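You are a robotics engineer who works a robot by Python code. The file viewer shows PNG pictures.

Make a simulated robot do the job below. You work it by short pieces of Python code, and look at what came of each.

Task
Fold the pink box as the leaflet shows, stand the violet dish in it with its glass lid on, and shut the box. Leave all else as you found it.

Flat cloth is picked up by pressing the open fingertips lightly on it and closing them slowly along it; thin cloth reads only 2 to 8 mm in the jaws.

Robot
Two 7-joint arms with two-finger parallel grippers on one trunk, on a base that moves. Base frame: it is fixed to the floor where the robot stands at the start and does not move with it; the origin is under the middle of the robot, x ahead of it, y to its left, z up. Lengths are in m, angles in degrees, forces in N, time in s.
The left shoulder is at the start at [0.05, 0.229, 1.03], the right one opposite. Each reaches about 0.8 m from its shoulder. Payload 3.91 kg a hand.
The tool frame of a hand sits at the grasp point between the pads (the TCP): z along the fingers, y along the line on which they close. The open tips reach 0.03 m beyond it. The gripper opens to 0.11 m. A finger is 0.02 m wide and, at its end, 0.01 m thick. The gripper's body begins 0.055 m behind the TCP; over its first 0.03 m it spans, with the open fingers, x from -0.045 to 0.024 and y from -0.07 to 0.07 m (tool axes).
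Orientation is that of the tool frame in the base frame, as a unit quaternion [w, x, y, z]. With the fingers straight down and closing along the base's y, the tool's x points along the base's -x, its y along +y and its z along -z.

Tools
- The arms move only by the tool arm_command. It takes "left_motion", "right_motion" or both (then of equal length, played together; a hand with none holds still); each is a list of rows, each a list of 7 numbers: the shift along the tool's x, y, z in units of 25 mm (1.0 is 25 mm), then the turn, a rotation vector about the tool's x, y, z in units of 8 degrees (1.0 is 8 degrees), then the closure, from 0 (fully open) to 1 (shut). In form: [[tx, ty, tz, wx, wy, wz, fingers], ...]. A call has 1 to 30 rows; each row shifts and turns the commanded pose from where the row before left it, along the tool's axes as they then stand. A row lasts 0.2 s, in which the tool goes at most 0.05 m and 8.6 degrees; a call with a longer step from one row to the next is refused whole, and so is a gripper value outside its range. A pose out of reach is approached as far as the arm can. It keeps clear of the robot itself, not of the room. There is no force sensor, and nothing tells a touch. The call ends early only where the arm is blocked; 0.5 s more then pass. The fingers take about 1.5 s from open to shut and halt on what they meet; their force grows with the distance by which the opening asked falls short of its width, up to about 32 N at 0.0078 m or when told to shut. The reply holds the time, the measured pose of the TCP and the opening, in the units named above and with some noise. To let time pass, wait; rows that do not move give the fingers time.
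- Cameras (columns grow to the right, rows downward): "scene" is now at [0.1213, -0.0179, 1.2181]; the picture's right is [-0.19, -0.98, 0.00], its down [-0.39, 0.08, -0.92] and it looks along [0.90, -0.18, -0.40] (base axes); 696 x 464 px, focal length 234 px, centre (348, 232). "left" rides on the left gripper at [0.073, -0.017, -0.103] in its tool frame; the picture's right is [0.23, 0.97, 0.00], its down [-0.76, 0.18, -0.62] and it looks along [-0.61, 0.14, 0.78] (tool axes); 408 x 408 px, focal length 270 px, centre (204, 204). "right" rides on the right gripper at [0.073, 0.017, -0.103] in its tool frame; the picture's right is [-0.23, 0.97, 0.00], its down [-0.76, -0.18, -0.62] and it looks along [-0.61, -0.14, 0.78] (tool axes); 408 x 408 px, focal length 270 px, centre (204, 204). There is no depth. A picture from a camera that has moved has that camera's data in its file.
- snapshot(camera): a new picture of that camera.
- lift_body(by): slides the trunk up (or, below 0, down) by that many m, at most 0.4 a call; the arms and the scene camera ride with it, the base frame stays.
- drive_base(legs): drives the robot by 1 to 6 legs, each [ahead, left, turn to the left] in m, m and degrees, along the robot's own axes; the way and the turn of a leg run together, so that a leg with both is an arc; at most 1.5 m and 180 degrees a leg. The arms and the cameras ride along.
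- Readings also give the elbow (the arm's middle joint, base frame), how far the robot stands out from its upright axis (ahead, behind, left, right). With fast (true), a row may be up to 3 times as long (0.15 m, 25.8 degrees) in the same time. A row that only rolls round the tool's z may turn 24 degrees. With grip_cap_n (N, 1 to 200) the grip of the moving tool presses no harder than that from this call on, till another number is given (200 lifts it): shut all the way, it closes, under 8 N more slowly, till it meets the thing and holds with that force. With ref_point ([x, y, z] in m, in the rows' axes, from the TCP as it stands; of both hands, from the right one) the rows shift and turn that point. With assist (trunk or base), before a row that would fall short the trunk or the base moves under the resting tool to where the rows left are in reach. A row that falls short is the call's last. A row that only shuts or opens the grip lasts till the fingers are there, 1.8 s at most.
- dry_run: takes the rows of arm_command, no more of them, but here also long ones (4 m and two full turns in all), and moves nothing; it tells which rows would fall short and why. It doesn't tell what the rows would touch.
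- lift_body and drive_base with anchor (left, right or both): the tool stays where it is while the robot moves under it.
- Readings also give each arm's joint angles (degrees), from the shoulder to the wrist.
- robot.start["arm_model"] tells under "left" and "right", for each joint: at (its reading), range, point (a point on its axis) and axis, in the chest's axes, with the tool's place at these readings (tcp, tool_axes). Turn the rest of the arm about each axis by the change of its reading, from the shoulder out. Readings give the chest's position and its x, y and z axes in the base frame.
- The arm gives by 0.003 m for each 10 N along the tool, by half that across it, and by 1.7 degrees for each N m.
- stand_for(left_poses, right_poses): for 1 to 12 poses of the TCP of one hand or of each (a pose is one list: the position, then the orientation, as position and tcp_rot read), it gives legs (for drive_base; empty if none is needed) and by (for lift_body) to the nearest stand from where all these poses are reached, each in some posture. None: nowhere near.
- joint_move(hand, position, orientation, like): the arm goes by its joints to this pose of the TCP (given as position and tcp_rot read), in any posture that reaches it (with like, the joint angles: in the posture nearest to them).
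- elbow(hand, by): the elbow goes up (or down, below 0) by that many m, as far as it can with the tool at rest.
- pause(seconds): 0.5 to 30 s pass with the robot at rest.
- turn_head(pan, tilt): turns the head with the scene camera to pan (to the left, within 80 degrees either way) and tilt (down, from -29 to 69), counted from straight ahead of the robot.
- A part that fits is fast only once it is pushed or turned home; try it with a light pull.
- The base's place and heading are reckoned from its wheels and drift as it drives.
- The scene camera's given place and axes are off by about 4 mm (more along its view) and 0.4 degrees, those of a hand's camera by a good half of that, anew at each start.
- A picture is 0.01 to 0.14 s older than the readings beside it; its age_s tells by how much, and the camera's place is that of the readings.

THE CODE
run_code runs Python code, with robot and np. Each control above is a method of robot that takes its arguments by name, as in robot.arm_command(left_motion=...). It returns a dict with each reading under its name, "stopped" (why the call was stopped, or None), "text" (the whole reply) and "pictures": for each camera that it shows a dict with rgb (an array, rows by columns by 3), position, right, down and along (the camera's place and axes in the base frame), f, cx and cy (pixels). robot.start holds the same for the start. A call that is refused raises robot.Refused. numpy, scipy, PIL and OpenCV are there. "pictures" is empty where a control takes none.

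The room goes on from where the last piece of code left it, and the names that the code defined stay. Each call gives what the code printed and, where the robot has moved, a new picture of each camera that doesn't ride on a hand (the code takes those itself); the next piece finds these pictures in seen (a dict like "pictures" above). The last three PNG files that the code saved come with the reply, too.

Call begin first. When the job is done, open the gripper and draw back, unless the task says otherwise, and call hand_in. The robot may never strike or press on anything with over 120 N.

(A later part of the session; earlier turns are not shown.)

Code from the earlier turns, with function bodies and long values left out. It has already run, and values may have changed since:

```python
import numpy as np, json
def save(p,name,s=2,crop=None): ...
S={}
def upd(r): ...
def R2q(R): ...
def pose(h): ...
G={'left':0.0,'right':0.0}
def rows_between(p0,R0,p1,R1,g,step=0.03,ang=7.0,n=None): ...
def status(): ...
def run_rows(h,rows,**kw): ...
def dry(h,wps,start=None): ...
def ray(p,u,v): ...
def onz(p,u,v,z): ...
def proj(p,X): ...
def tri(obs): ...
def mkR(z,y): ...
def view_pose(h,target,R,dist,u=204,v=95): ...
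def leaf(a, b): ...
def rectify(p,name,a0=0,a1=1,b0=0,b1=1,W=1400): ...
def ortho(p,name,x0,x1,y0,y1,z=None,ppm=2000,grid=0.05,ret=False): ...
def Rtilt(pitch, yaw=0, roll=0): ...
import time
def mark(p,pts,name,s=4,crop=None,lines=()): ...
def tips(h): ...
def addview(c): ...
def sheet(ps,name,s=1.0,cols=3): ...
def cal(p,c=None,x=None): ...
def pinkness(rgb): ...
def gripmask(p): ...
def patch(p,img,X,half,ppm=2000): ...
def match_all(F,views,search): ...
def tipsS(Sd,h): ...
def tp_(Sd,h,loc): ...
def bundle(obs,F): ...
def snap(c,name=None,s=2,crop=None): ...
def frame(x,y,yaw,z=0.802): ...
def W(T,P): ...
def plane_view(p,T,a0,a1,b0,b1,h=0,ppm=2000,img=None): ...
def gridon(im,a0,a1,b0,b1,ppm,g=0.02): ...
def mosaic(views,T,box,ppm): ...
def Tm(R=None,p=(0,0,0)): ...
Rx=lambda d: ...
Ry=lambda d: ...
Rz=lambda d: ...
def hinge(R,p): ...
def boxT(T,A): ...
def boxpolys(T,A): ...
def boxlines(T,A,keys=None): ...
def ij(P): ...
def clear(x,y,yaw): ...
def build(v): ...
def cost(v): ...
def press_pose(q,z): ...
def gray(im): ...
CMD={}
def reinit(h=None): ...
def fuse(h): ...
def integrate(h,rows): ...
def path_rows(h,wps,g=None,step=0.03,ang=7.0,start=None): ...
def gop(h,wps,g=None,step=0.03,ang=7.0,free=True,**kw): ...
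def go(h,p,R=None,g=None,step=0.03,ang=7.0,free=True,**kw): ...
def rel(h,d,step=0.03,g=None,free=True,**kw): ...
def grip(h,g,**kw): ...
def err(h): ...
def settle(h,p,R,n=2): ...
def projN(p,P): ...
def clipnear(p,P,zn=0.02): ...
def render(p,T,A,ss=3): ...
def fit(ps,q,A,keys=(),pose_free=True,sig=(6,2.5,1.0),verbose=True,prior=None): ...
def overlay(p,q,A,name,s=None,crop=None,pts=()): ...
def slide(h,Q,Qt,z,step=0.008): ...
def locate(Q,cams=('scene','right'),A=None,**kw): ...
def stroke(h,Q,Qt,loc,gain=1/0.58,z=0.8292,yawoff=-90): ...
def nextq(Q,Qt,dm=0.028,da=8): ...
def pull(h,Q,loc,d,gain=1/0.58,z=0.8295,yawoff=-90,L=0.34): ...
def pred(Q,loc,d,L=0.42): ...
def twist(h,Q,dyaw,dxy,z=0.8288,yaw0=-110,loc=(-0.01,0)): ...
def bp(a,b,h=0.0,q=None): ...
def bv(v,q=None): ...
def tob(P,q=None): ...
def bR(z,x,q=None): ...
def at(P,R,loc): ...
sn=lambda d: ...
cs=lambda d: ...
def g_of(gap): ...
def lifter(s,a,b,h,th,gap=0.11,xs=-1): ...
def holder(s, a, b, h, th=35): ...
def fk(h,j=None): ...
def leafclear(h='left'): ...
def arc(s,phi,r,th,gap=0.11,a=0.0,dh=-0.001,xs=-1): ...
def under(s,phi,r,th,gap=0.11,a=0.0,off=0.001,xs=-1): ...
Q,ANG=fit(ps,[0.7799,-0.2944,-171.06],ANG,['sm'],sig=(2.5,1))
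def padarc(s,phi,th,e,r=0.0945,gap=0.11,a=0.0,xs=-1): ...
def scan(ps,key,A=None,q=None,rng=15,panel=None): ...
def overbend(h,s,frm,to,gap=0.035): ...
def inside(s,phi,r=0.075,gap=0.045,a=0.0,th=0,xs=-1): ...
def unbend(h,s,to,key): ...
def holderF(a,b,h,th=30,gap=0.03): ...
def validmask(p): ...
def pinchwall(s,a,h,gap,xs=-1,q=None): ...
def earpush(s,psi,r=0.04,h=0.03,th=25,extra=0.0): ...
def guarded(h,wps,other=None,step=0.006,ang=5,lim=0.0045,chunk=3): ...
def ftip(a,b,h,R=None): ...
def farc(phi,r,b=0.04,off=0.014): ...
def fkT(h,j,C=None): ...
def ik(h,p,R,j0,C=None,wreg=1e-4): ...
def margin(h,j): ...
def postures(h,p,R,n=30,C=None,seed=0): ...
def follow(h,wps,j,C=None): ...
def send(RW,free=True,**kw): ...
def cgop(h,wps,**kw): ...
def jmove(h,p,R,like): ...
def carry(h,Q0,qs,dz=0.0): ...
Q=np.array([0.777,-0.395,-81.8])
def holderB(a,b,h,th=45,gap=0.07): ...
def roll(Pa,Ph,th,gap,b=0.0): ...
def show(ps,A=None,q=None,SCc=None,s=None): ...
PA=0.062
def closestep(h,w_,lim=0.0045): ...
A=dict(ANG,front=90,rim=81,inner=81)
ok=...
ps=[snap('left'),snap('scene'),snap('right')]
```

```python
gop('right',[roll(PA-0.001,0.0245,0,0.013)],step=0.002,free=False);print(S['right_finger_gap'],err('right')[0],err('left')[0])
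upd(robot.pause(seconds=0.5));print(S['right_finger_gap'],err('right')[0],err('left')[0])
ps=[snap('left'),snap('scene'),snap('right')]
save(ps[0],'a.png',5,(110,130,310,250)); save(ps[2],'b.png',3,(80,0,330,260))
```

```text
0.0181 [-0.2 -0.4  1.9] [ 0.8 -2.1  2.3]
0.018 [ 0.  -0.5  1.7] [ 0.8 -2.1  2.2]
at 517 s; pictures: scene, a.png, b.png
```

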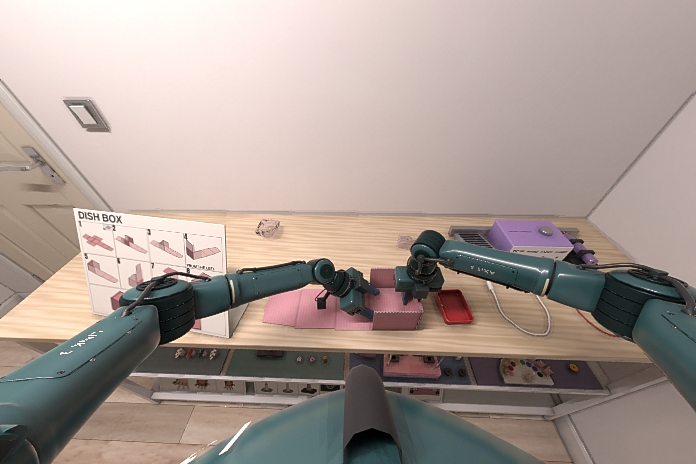

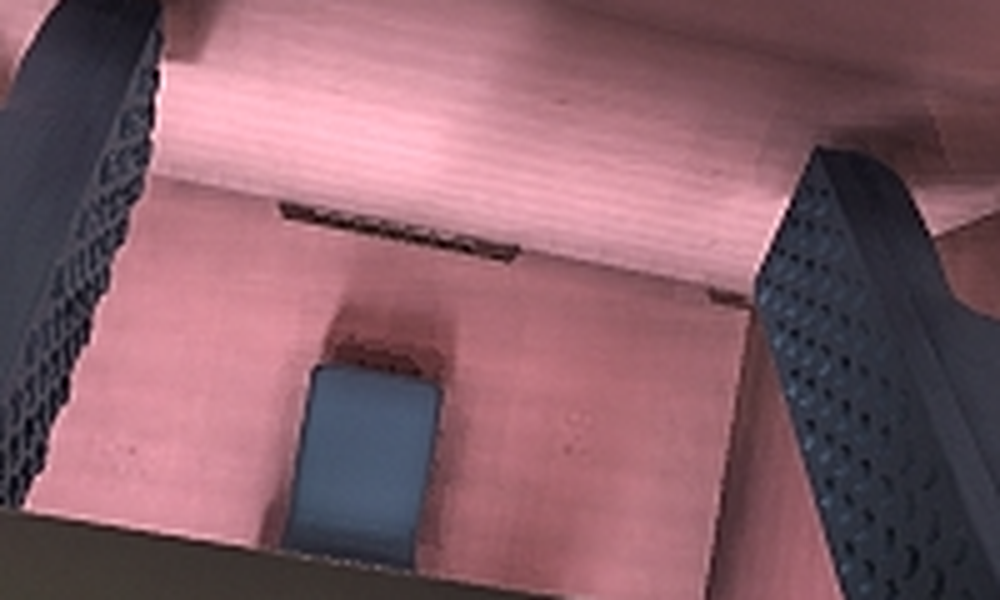

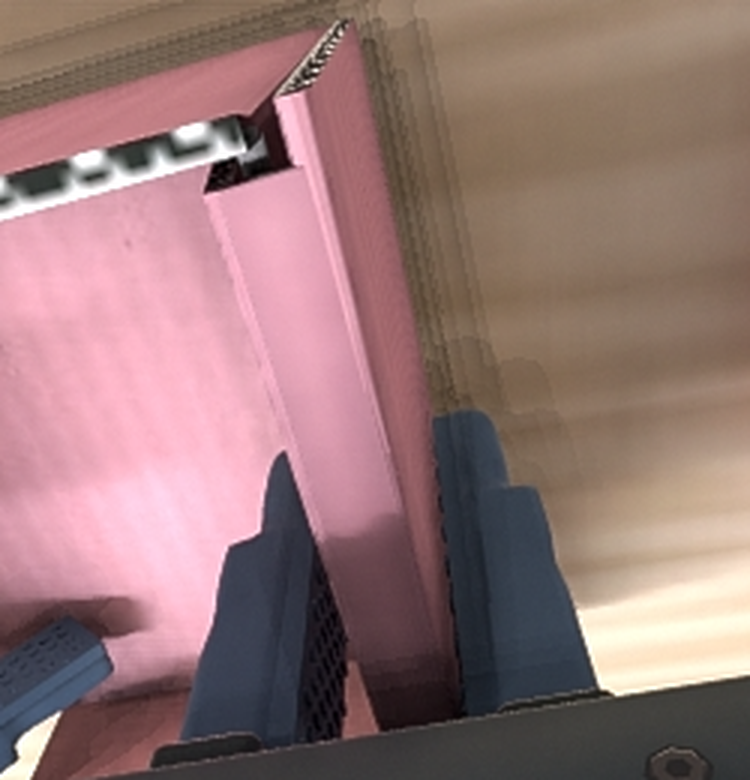

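```python
ok=closestep('right',roll(0.0605,0.0252,0,0.009))
upd(robot.pause(seconds=0.5));print(S['right_finger_gap'],err('right')[0],err('left')[0])
ps=[snap('left'),snap('scene'),snap('right')]
save(ps[0],'a.png',5,(110,130,310,250)); save(ps[2],'b.png',3,(80,0,330,260))
```

```text
0.0097 [ 0.2 -2.9  0.7] [ 0.8 -1.7  2.2]
at 519 s; pictures: scene, a.png, b.png
```

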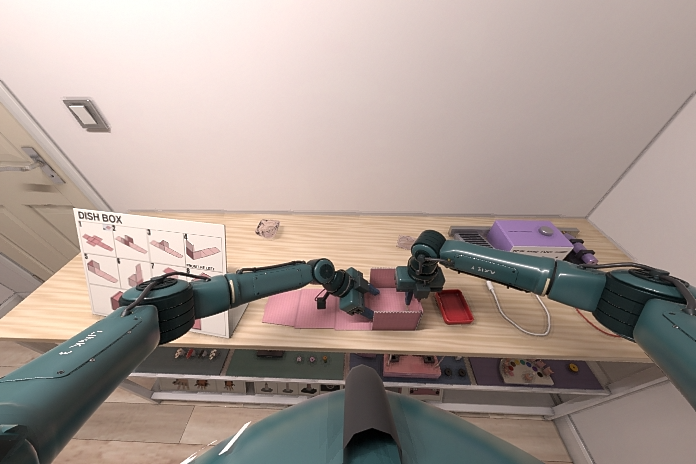

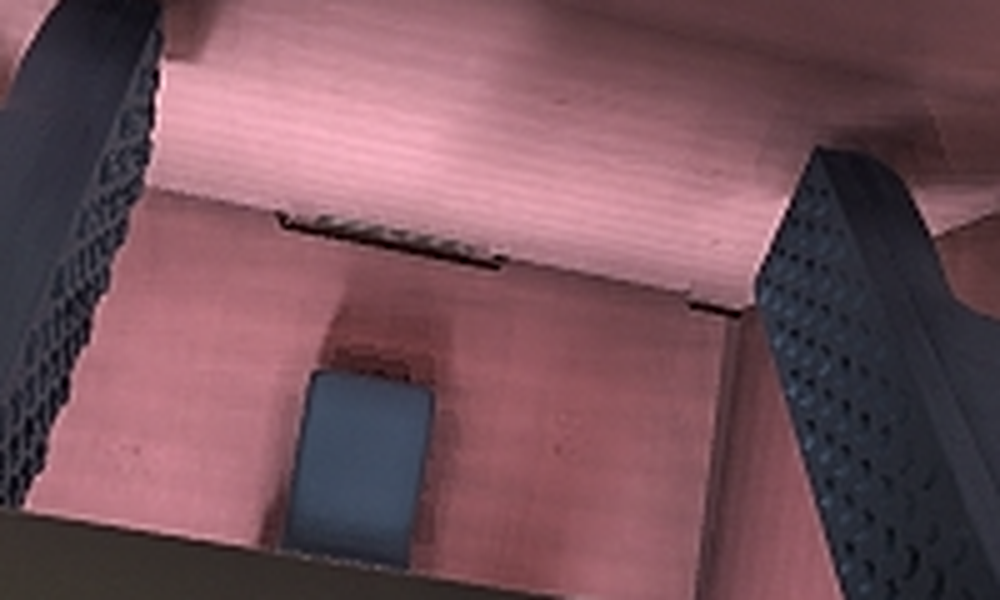

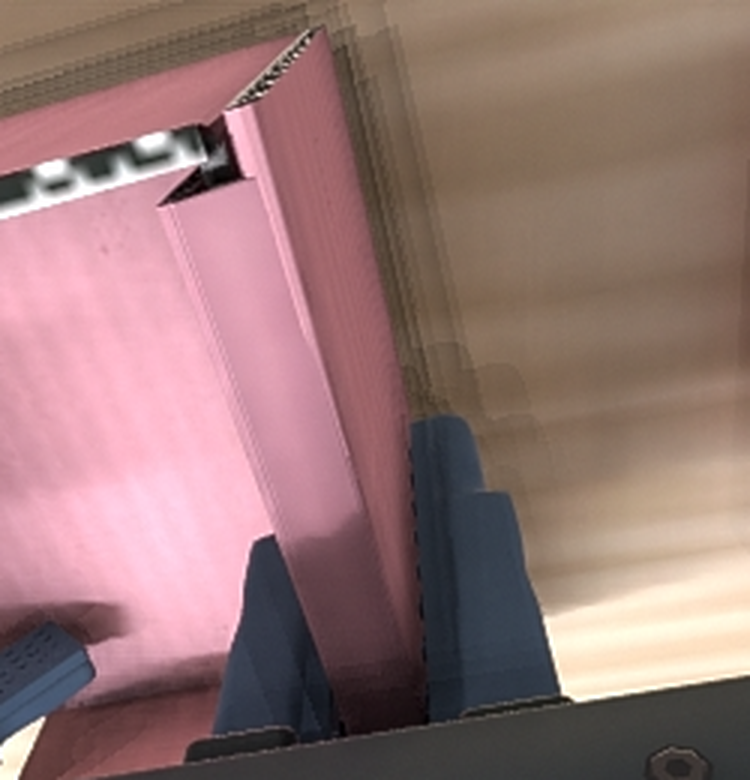

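```python
ok=closestep('right',roll(0.0605,0.0252,0,0.006));print(S['right_finger_gap'],err('right')[0])
gop('right',[roll(0.0605,0.022,0,0.006)],step=0.002,free=False);print(S['right_finger_gap'],err('right')[0])
p1=snap('left')
gop('right',[roll(0.0605,0.024,0,0.006)],step=0.002,free=False)
grip('right',g_of(0.014));grip('right',g_of(0.035))
upd(robot.pause(seconds=1))
ps=[snap('left'),snap('scene'),snap('right')]
save(p1,'c.png',5,(110,130,310,250));save(ps[0],'a.png',5,(110,130,310,250)); save(ps[2],'b.png',3,(80,0,330,260))
```

```text
0.0092 [ 0.1 -1.7  0.7]
0.0092 [-0.  -1.7  3.9]
at 523 s; pictures: scene, c.png, a.png, b.png
```

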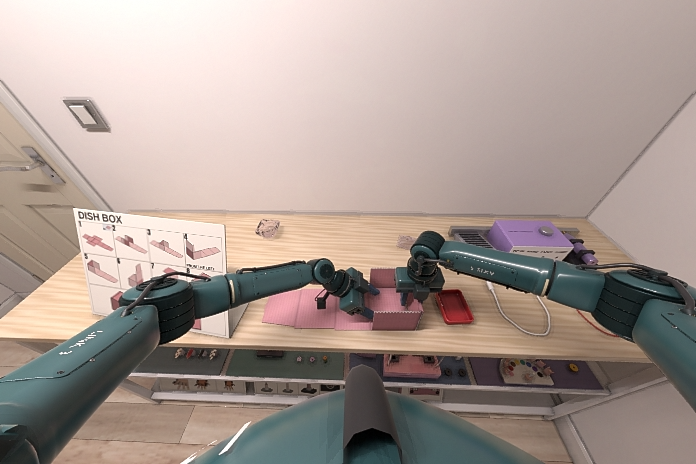

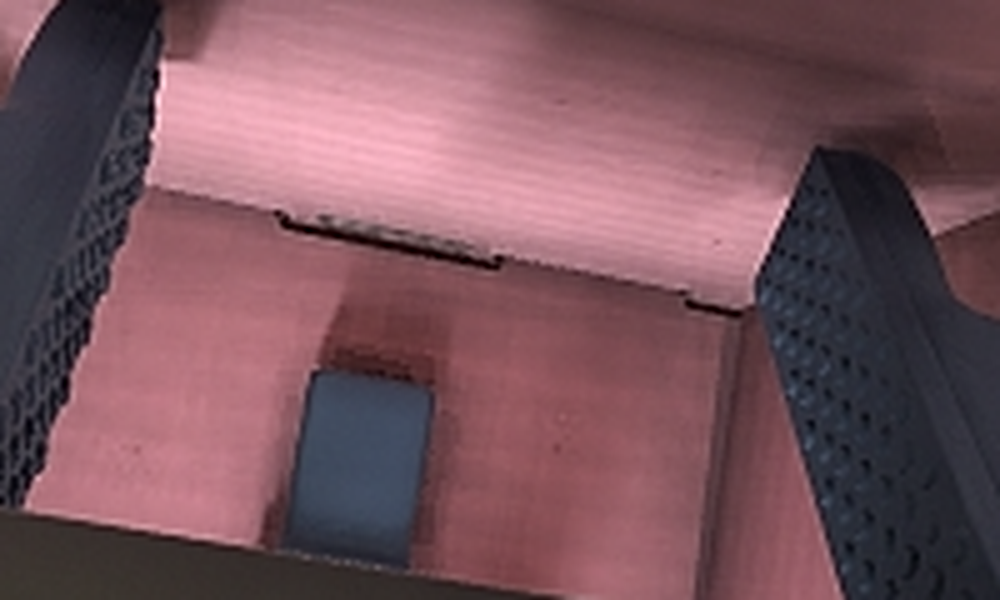

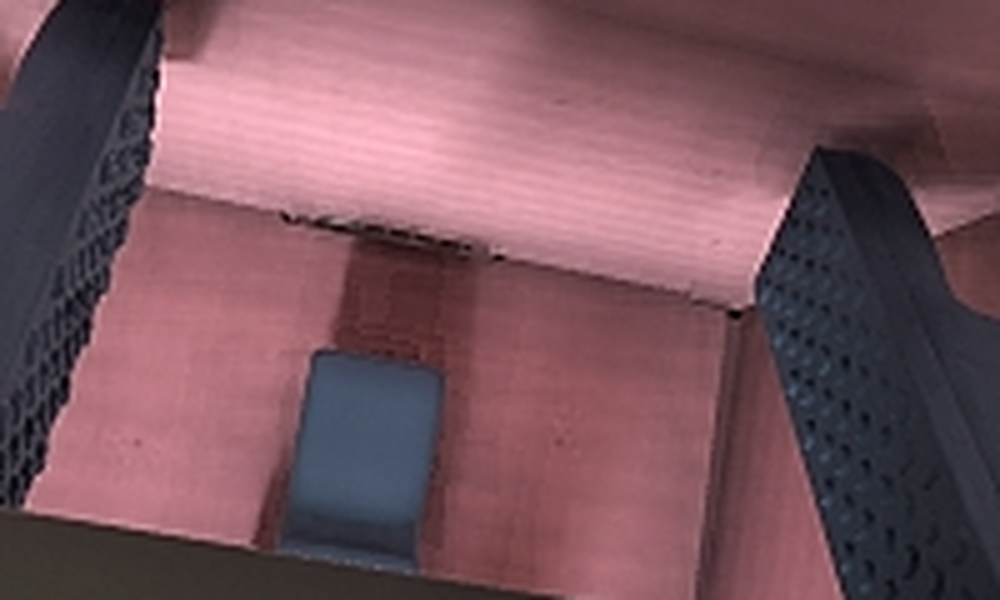

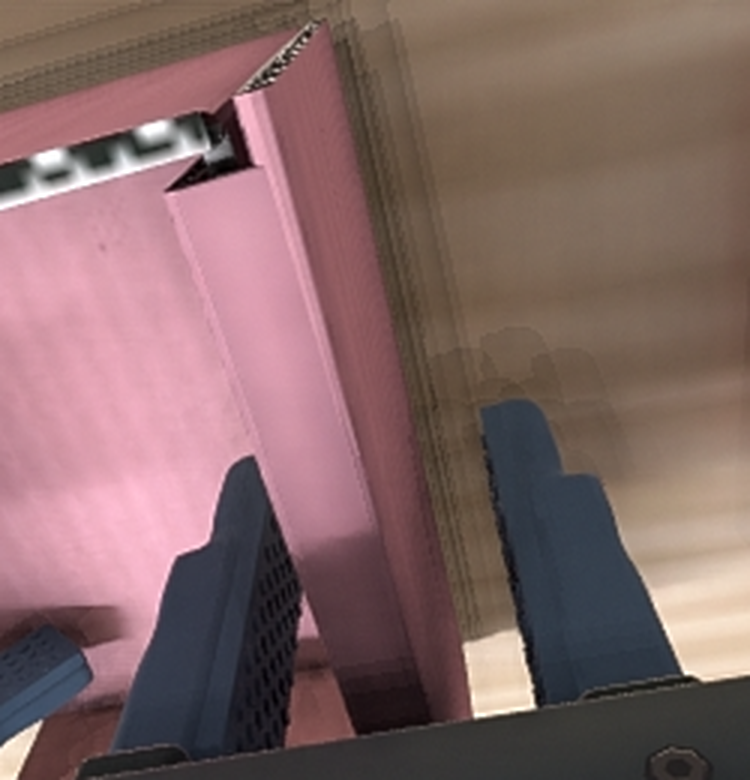

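```python
ANG.update(front=90,rim=90,inner=90)
rel('right',[0,0,0.10],step=0.012,free=False)
cgop('right',[roll(0.16,0.17,25,0.06)])
gop('left',[holderB(-0.04,0,0.012)],step=0.005,free=False)
cgop('left',[holderB(-0.09,0,0.05),holderB(-0.08,0,0.14,20,0.11),holderB(-0.02,0,0.15,0,0.11)],step=0.02)
upd(robot.pause(seconds=0.5))
ps=[snap('left'),snap('scene')]
Q,_=fit(ps,Q,ANG,sig=(2.5,1))
for k in('sm','sp'): ANG[k]=scan(ps[:1],k,rng=8)
save(ps[0],'a.png',4.5,(100,0,380,240))
show(ps)
```

```text
fit [  0.777   -0.3962 -81.699 ] {}
sm [('left', 88.5, 30.0)]
sp [('left', 90.5, 29.8)]
at 531 s; pictures: scene, a.png, ms.png, mh.png
```

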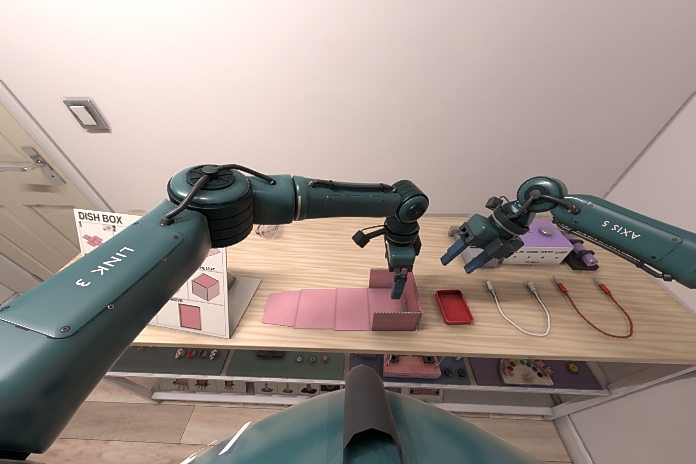

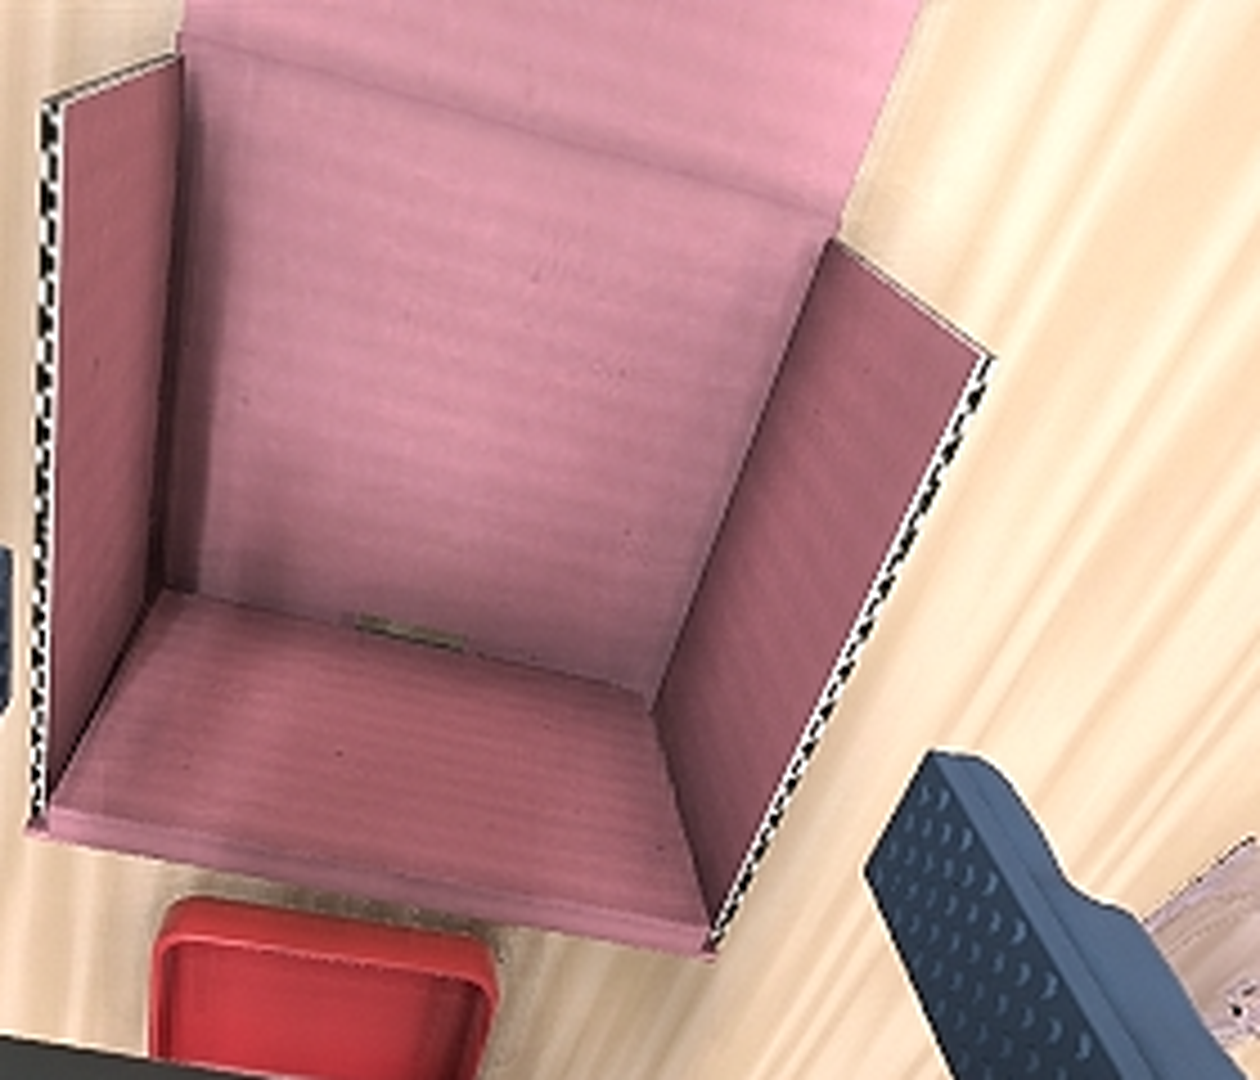

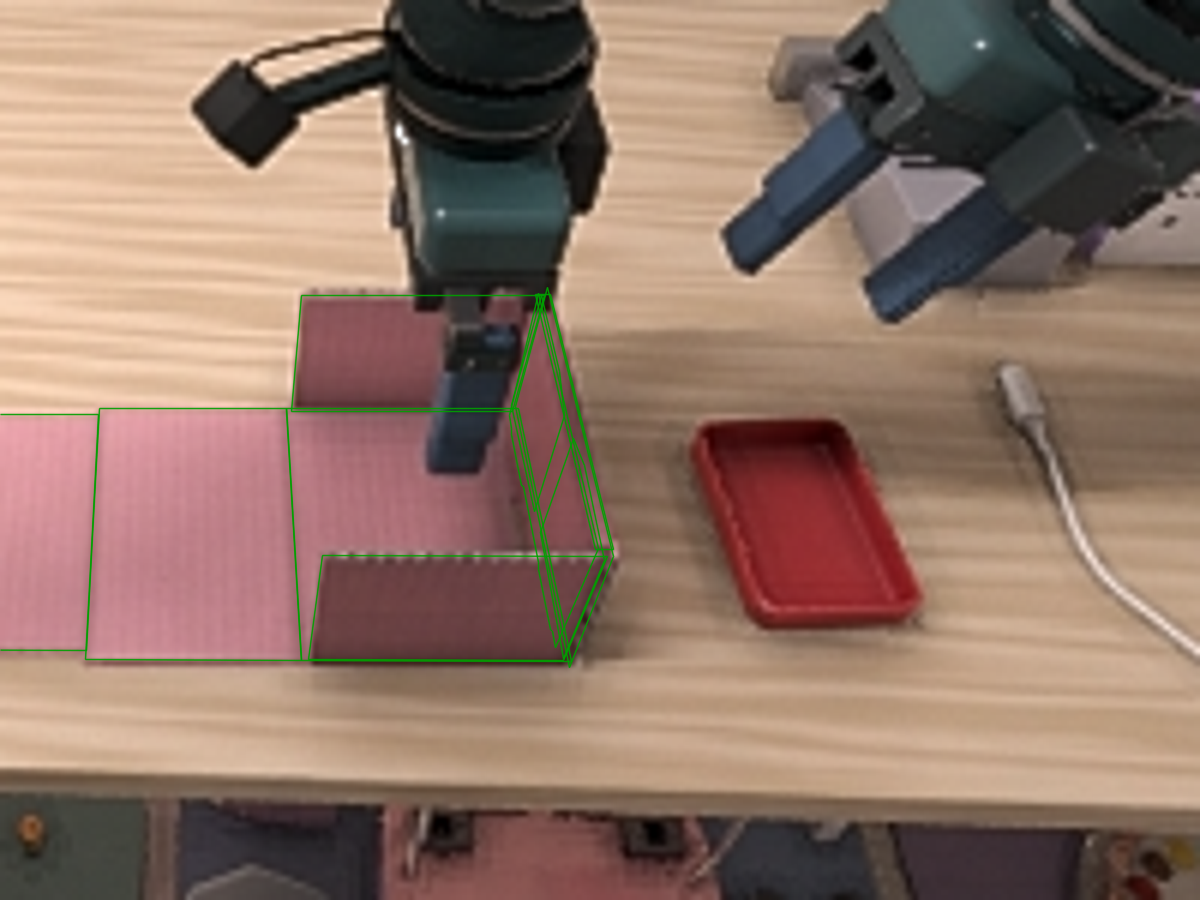

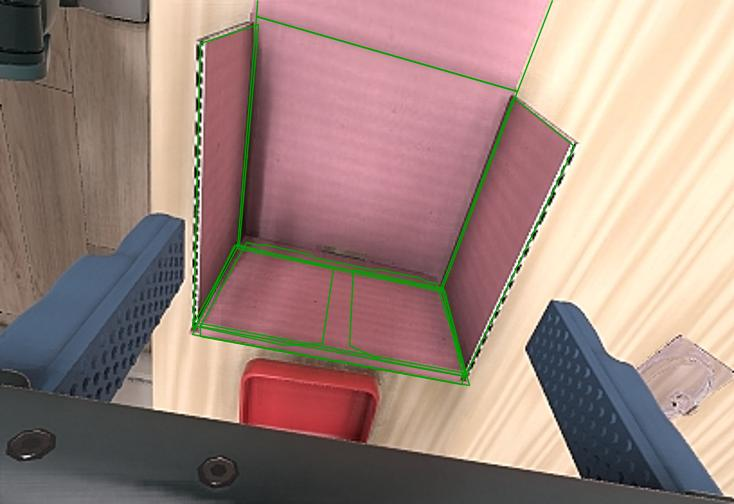

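```python
LB,LL,LT=0.096,0.1105,0.093
def dirv(Phi): return np.array([-cs(Phi),sn(Phi)])
def chain(bk,ld,tk):
    p0=np.array([-0.0595,-0.001]);p1=p0+LB*dirv(bk);p2=p1+LL*dirv(bk+ld);p3=p2+LT*dirv(bk+ld+tk)
    return p1,p2,p3
def sidepose(P,Phi,btip,xs=1,gap=None):
    d=dirv(Phi);R=bR((0,1,0),(xs*d[0],0,xs*d[1]))
    p,R=at(bp(P[0],btip,P[1]),R,(0,0,0.03))
    return (p,R) if gap is None else (p,R,g_of(gap))
def flappose(bk,ld,tk,rho=0.065,xs=1,ov=0.022,gap=None):
    p1,p2,p3=chain(bk,ld,tk);Phi=bk+ld+tk
    hw=0.058-0.012*rho/0.092
    return sidepose(p2+rho*dirv(Phi),Phi,-hw+ov,xs,gap)
def chestT(dx=0,dy=0,z=None):
    C=Tm(np.array(S['chest axes']).T,S['chest position']); C[:3,3]+=C[:3,0]*dx+C[:3,1]*dy
    if z is not None: C[2,3]=z
    return C
cfgs=[(50,0,0),(70,15,20),(80,25,60),(60,45,110),(45,55,160),(55,70,130),(70,75,115),(85,72,105)]
t0=time.time()
for xs in(1,-1):
  for dx,z in((0,1.25),(-0.1,1.25),(-0.1,1.12),(-0.18,1.12)):
    C=chestT(dx,0,z);ws=[flappose(*c,xs=xs) for c in cfgs];best=None
    for m,j,e in postures('left',*ws[3],n=7,C=C)[:4]:
        m1,e1,j1=follow('left',ws[3::-1],j,C);m2,e2,j2=follow('left',ws[3:],j,C)
        sc=min(m1,m2)-1000*max(e1,e2)
        if best is None or sc>best[0]: best=(sc,j1,j,j2)
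    if best: print(xs,dx,z,round(best[0]),*[np.round(b).astype(int) for b in best[1:]])
    else: print(xs,dx,z,None)
print(time.time()-t0)
```

```text
1 0 1.25 7 [  2  33 -53 126 116  61 120] [ 31   2 -91  89 121  90 -32] [  31  -16 -101   55  126   88  -61]
1 -0.1 1.25 -16 [  8  21 -39 111 124  46 112] [ 44  -1 -92  75 133  81 -24] [ 36 -22 -90  35 122  71 -54]
1 -0.1 1.12 3 [ 14  13 -31 126 148  57  79] [ 64   2 -96  94 154  95 -31] [  64  -15 -110   69  161   92  -62]
1 -0.18 1.12 1 [ 24   9 -27 110 152  49  78] [ 68   0 -94  79 158  81 -27] [  65  -19 -108   49  161   75  -59]
-1 0 1.25 7 [ -1  31 -50 126 -65 -58 119] [ 29   2 -89  89 -61 -88 -34] [ 29 -16 -98  55 -58 -86 -62]
-1 -0.1 1.25 -16 [ -2   6 -24 111 -54 -30  95] [ 35  -1 -80  75 -57 -74 -29] [ 36 -22 -90  35 -59 -71 -54]
-1 -0.1 1.12 11 [  6  -7 -18 126 -27 -46  55] [ 46   0 -77  94 -43 -84 -47] [ 50 -12 -92  69 -40 -84 -75]
-1 -0.18 1.12 5 [ 18  -6 -15 110 -24 -42  57] [ 55  -1 -77  79 -36 -74 -39] [ 57 -18 -94  49 -34 -72 -66]
29.445150136947632
at 531 s; pictures: none, as the robot has not moved
```

```python
t0=time.time()
for xs in(1,-1):
  for dx,dy,z in((0,-0.12,1.25),(0,-0.2,1.25),(-0.06,-0.15,1.18),(-0.06,-0.22,1.18)):
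    C=chestT(dx,dy,z);ws=[flappose(*c,xs=xs) for c in cfgs];best=None
    for m,j,e in postures('left',*ws[3],n=8,C=C)[:4]:
        m1,e1,j1=follow('left',ws[3::-1],j,C);m2,e2,j2=follow('left',ws[3:],j,C)
        sc=min(m1,m2)-1000*max(e1,e2)
        if best is None or sc>best[0]: best=(sc,j1,j,j2)
    if best: print(xs,dx,dy,z,round(best[0]),*[np.round(b).astype(int) for b in best[1:]])
    else: print(xs,dx,z,None)
print(time.time()-t0)
```

```text
1 0 -0.12 1.25 1 [-26 -10   9 129  45 -18 171] [ -4  12 -53 108 -81 -54 138] [  2   2 -60  82 -92 -60 108]
1 0 -0.2 1.25 6 [-31  26   7 126 142  11 103] [ 33  38 -94 115 121  86 -22] [  33   21 -101   93  120   89  -61]
1 -0.06 -0.15 1.18 8 [-11  35  -7 130 156  34  93] [  55   29 -100  115  140   92  -26] [  55   12 -111   94  143   96  -61]
1 -0.06 -0.22 1.18 1 [  2 -13  34 126  47 -50 171] [ 21  38 -62 121 -52 -66 140] [ 24  26 -74 102 -62 -71 104]
-1 0 -0.12 1.25 12 [-28   9  -1 129 -20 -13  67] [ -2  13 -54 108 -80 -56 -42] [  3   3 -62  82 -90 -61 -72]
-1 0 -0.2 1.25 6 [-30  20  10 126  -6  -8  68] [ -3  28 -51 115 -75 -55 -36] [  2  16 -61  93 -86 -60 -70]
-1 -0.06 -0.15 1.18 11 [-11   7   7 130  11 -30  38] [ 15  21 -56 115 -58 -63 -51] [ 20  12 -70  94 -67 -68 -82]
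-1 -0.06 -0.22 1.18 7 [-15  27  12 126  13 -24  57] [ 26  40 -68 121 -51 -70 -37] [ 29  27 -80 102 -59 -74 -74]
19.629659175872803
at 531 s; pictures: none, as the robot has not moved
```

```python
cgop('left',[(bp(-0.22,-0.16,0.22),Rtilt(10,-50))])
r=upd(robot.drive_base(legs=[[-0.04,-0.13,0]]));print(r['stopped']);upd(robot.pause(seconds=0.5));reinit()
cgop('right',[roll(0.075,0.17,0,0.04)])
upd(robot.pause(seconds=0.5))
ps=[snap('right'),snap('scene'),snap('left')]
for sub in([0],[1],[2],[0,1,2]): q,_=fit([ps[i] for i in sub],Q,ANG,sig=(5,2.5,1))
Q=q;SCB=(190,190,430,370)
show(ps);status()
```

```text
None
fit [  0.7712  -0.3964 -82.9638] {}
fit [  0.7782  -0.3938 -82.1502] {}
fit [  0.779   -0.3964 -80.7629] {}
fit [  0.7763  -0.3958 -81.5318] {}
left [ 0.5645 -0.3386  1.0216] z [ 0.113 -0.139 -0.984] y [ 0.768  0.641 -0.002] gap 0.1097 j [101.5, 43.9, -112.2, 137.4, 79.0, -65.8, 36.1]
right [ 0.7863 -0.4485  0.9995] z [-0.004  0.002 -1.   ] y [ 0.142 -0.99  -0.002] gap 0.0401 j [77.9, 13.5, -83.0, 75.5, -102.2, 91.0, 61.5]
base [0.2773, -0.4959, 8.4] chest [0.2764, -0.4956, 1.2523] t 538.8
at 539 s; pictures: scene, ms.png, mh.png
```

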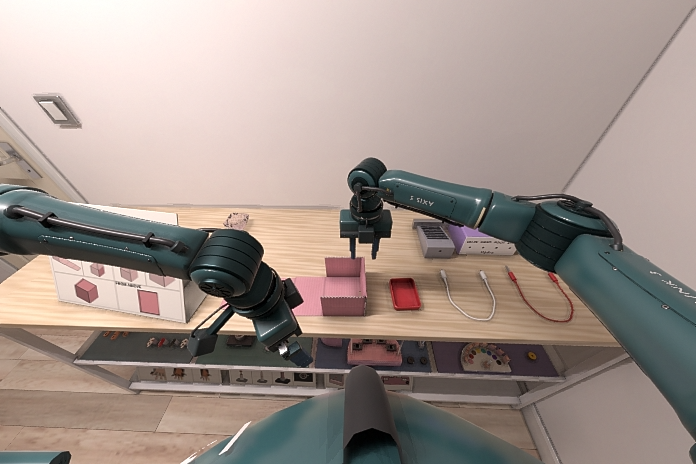

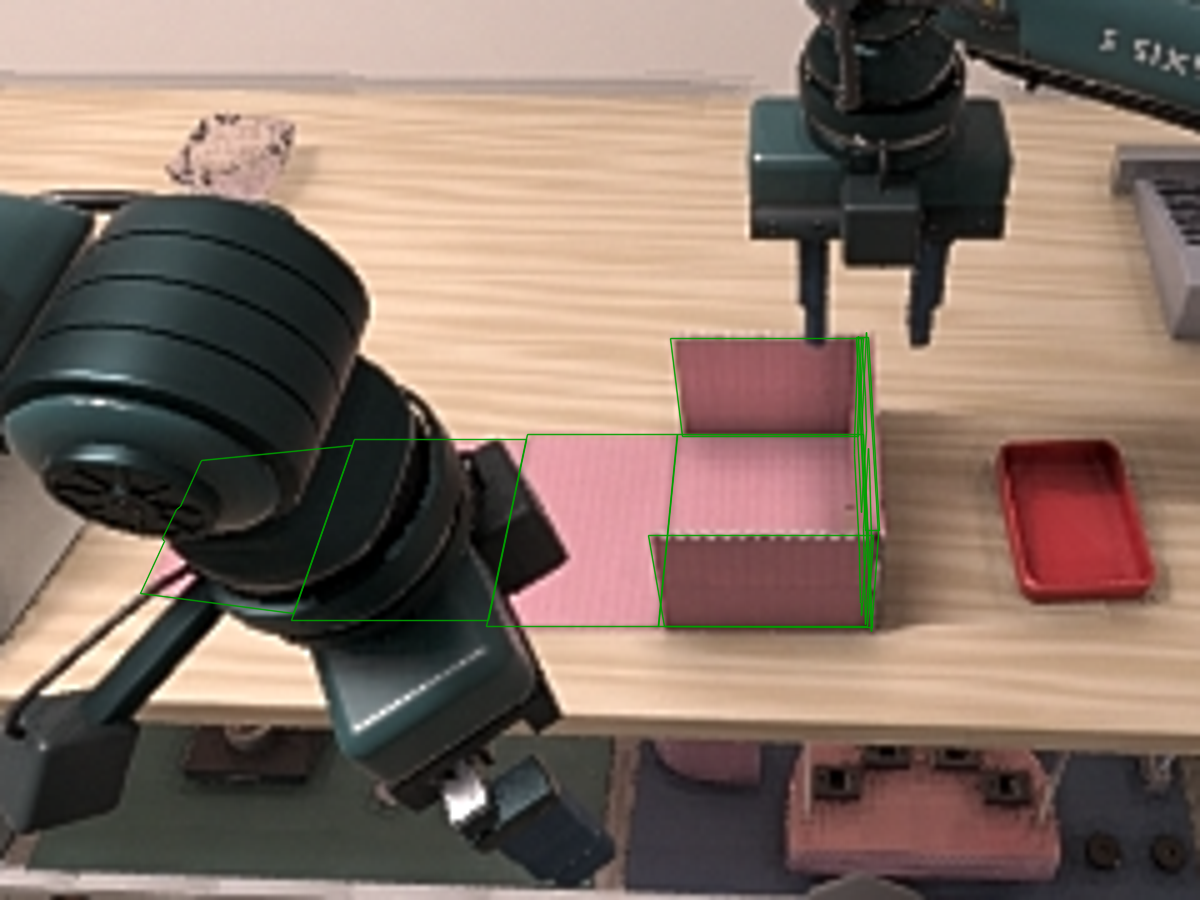

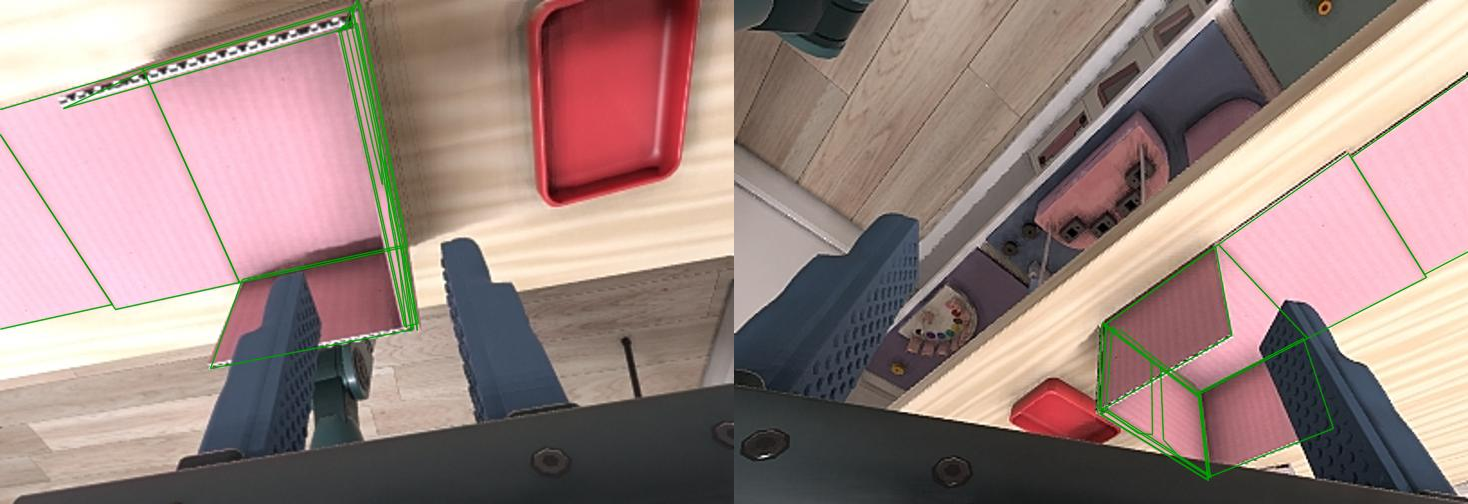

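```python
import inspect
ps={c:snap(c) for c in ['scene','left','right']}
save(ps['scene'],'s.png',2)
save(ps['left'],'l.png',2)
save(ps['right'],'r.png',2)
status()
```

```text
left [ 0.5645 -0.3386  1.0216] z [ 0.113 -0.139 -0.984] y [ 0.768  0.641 -0.002] gap 0.1097 j [101.5, 43.9, -112.2, 137.4, 79.0, -65.8, 36.1]
right [ 0.7863 -0.4485  0.9995] z [-0.004  0.002 -1.   ] y [ 0.142 -0.99  -0.002] gap 0.0401 j [77.9, 13.5, -83.0, 75.5, -102.2, 91.0, 61.5]
base [0.2773, -0.4959, 8.4] chest [0.2764, -0.4956, 1.2523] t 538.8
at 539 s; pictures: s.png, l.png, r.png
```

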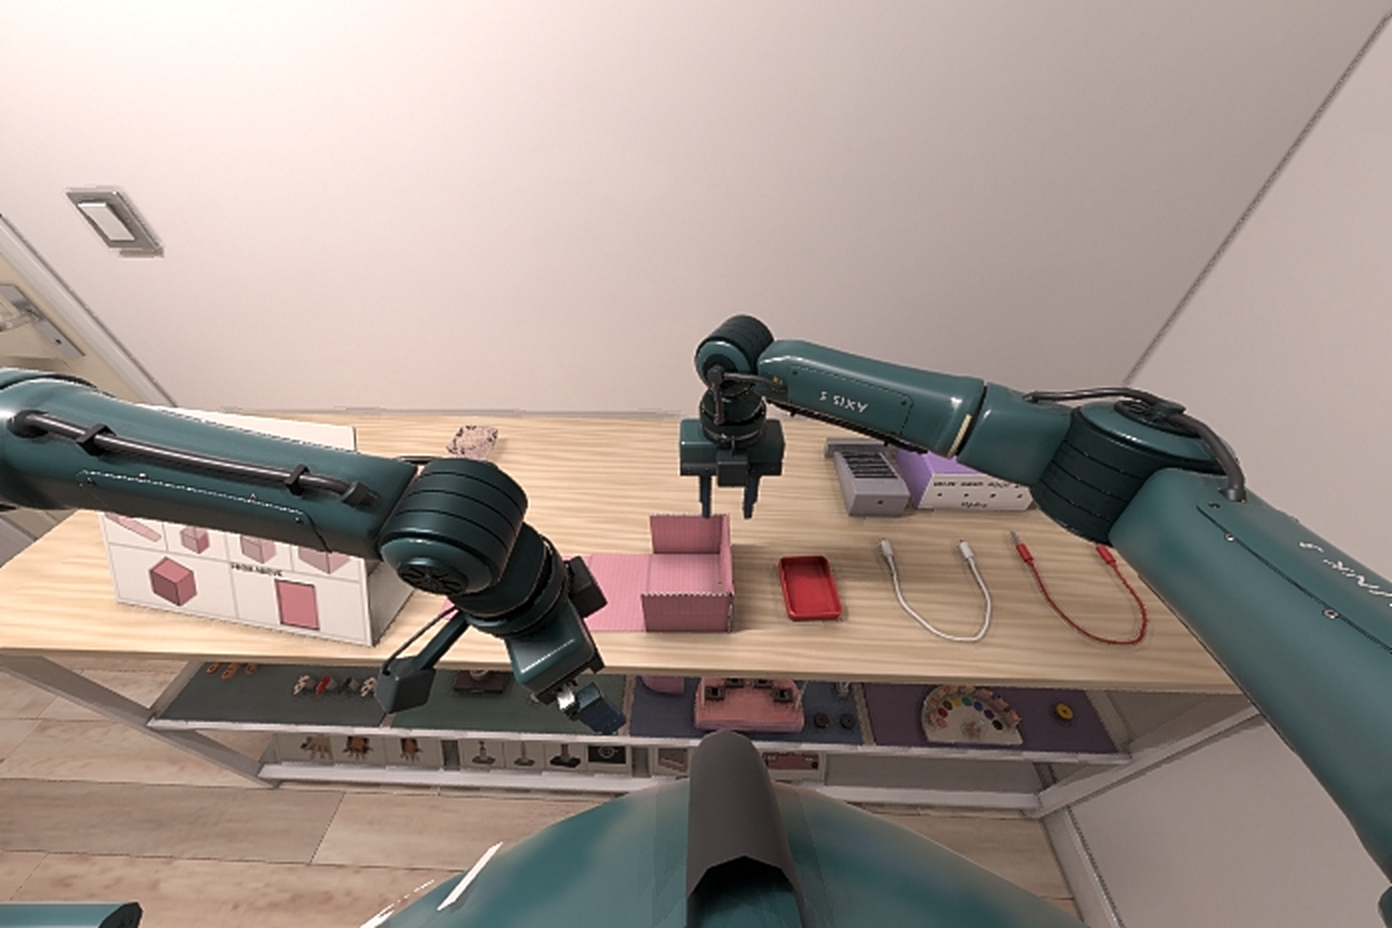

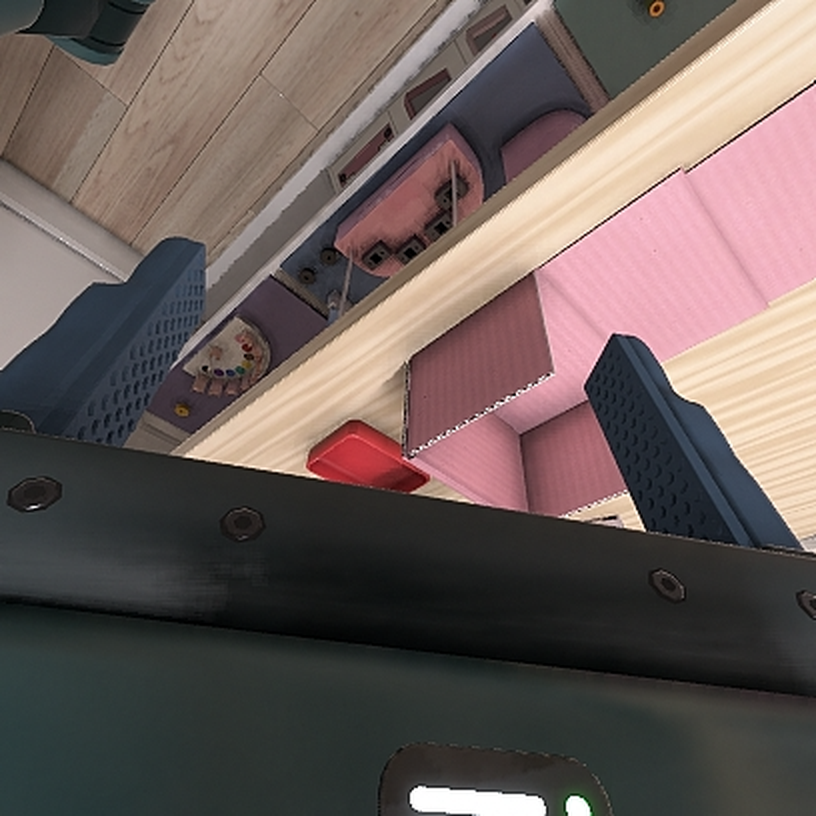

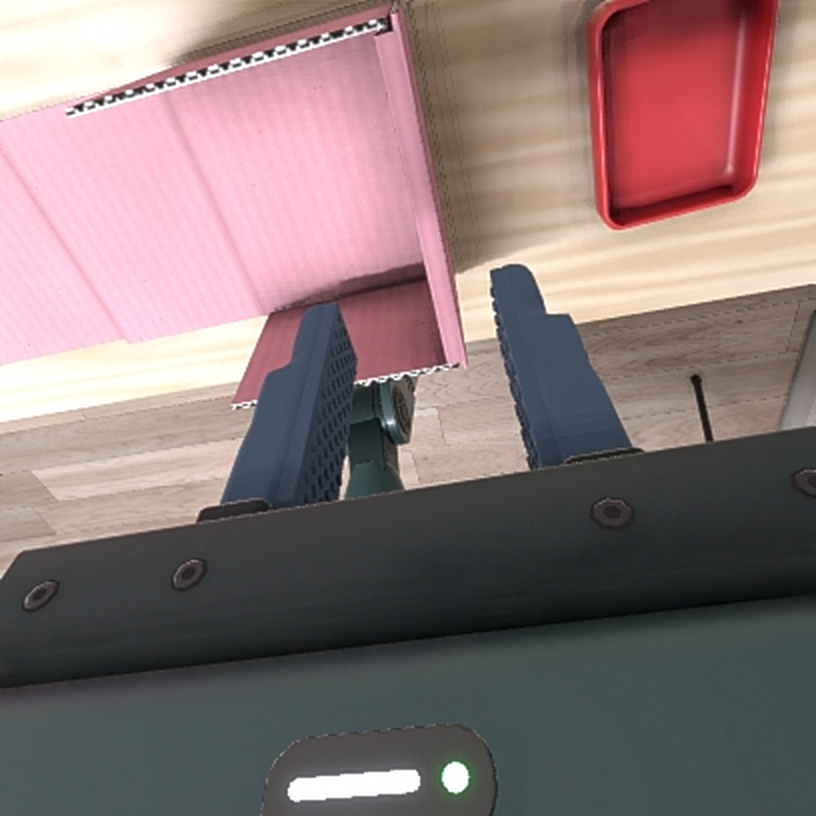

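```python
np.set_printoptions(precision=4,suppress=True,linewidth=160)
print(chain(0,0,0)); print(chain(90,90,90))
print(flappose(0,0,0,xs=-1)); print(roll(0.0605,0.04,0,0.009))
print(Q,ANG)
```

```text
(array([-0.1555, -0.001 ]), array([-0.266, -0.001]), array([-0.359, -0.001]))
(array([-0.0595,  0.095 ]), array([0.051, 0.095]), array([0.051, 0.002]))
(array([ 0.6707, -0.0769,  0.801 ]), array([[ 0.1473,  0.    ,  0.9891],
       [-0.9891,  0.    ,  0.1473],
       [ 0.    , -1.    ,  0.    ]]))
(array([ 0.7845, -0.4512,  0.872 ]), array([[ 0.9891,  0.1473,  0.    ],
       [ 0.1473, -0.9891,  0.    ],
       [ 0.    ,  0.    , -1.    ]]), 0.9181818181818182)
[  0.7763  -0.3958 -81.5318] {'sp': 90.5, 'sm': 88.5, 'ep': 89.5, 'em': 89, 'front': 90, 'rim': 90, 'inner': 90, 'back': 0, 'lid': 0, 'tuck': 0}
at 539 s; pictures: none, as the robot has not moved
```

```python
print(robot.start['arm_model']['left'].keys() if isinstance(robot.start['arm_model']['left'],dict) else '')
AM=robot.start['arm_model']['left']
try:
    print([j['range'] for j in AM['joints']])
except Exception as e: print(AM)
w1=roll(0.056+0.02,0.12,0,0.04); w2=roll(0.056+0.02,0.04,0,0.04)
print(tob(w2[0]))
cgop('right',[w1])
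print(guarded('right',[w2],step=0.012))
grip('right',1.0,grip_cap_n=20)
status(); print(err('right'))
ps=[snap(c) for c in ['scene','left','right']]
show(ps)
```

```text
dict_keys(['at', 'range', 'point', 'axis', 'slides', 'tcp', 'tool_axes'])
{'at': [89.57, 34.46, -64.58, 92.83, 90.94, -115.17, 58.5], 'range': [[-66.0, 170.0], [-23.0, 147.0], [-147.0, 147.0], [2.0, 144.0], [-164.0, 164.0], [-115.0, 115.0], [-172.0, 172.0]], 'point': [[0.05, 0.1646, 0.0], [0.05, 0.229, 0.0], [0.1267, 0.2816, -0.0006], [0.3159, 0.3895, 0.0066], [0.3782, 0.326, 0.0477], [0.4747, 0.1686, 0.1345], [0.4747, 0.1686, 0.0795]], 'axis': [[0.0, -1.0, 0.0], [0.0075, 0.0, 1.0], [-0.8245, -0.5659, 0.0062], [0.2361, -0.354, -0.905], [-0.473, 0.7717, -0.4252], [-0.8526, -0.5225, 0.0001], [0.0001, 0.0, 1.0]], 'slides': [False, False, False, False, False, False, False], 'tcp': [0.4747, 0.1686, -0.0555], 'tool_axes': [[-1.0, -0.0001, 0.0001], [-0.0001, 1.0, 0.0], [-0.0001, 0.0, -1.0]]}
[ 0.056 -0.     0.07 ]
True
left [ 0.5645 -0.3385  1.0215] z [ 0.114 -0.137 -0.984] y [ 0.769  0.639 -0.   ] gap 0.1097 j [101.5, 43.9, -112.2, 137.4, 79.0, -65.8, 36.1]
right [ 0.783  -0.4549  0.8717] z [ 0.002  0.002 -1.   ] y [ 0.148 -0.989 -0.002] gap 0.0091 j [67.0, 11.3, -89.0, 67.0, -109.7, 77.9, 57.4]
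base [0.2773, -0.4959, 8.4] chest [0.2764, -0.4955, 1.2523] t 544.6
(array([-1.5, -3.7, -0.3]), array([ 0.1, -0.1,  0. ]))
at 545 s; pictures: scene, ms.png, mh.png
```

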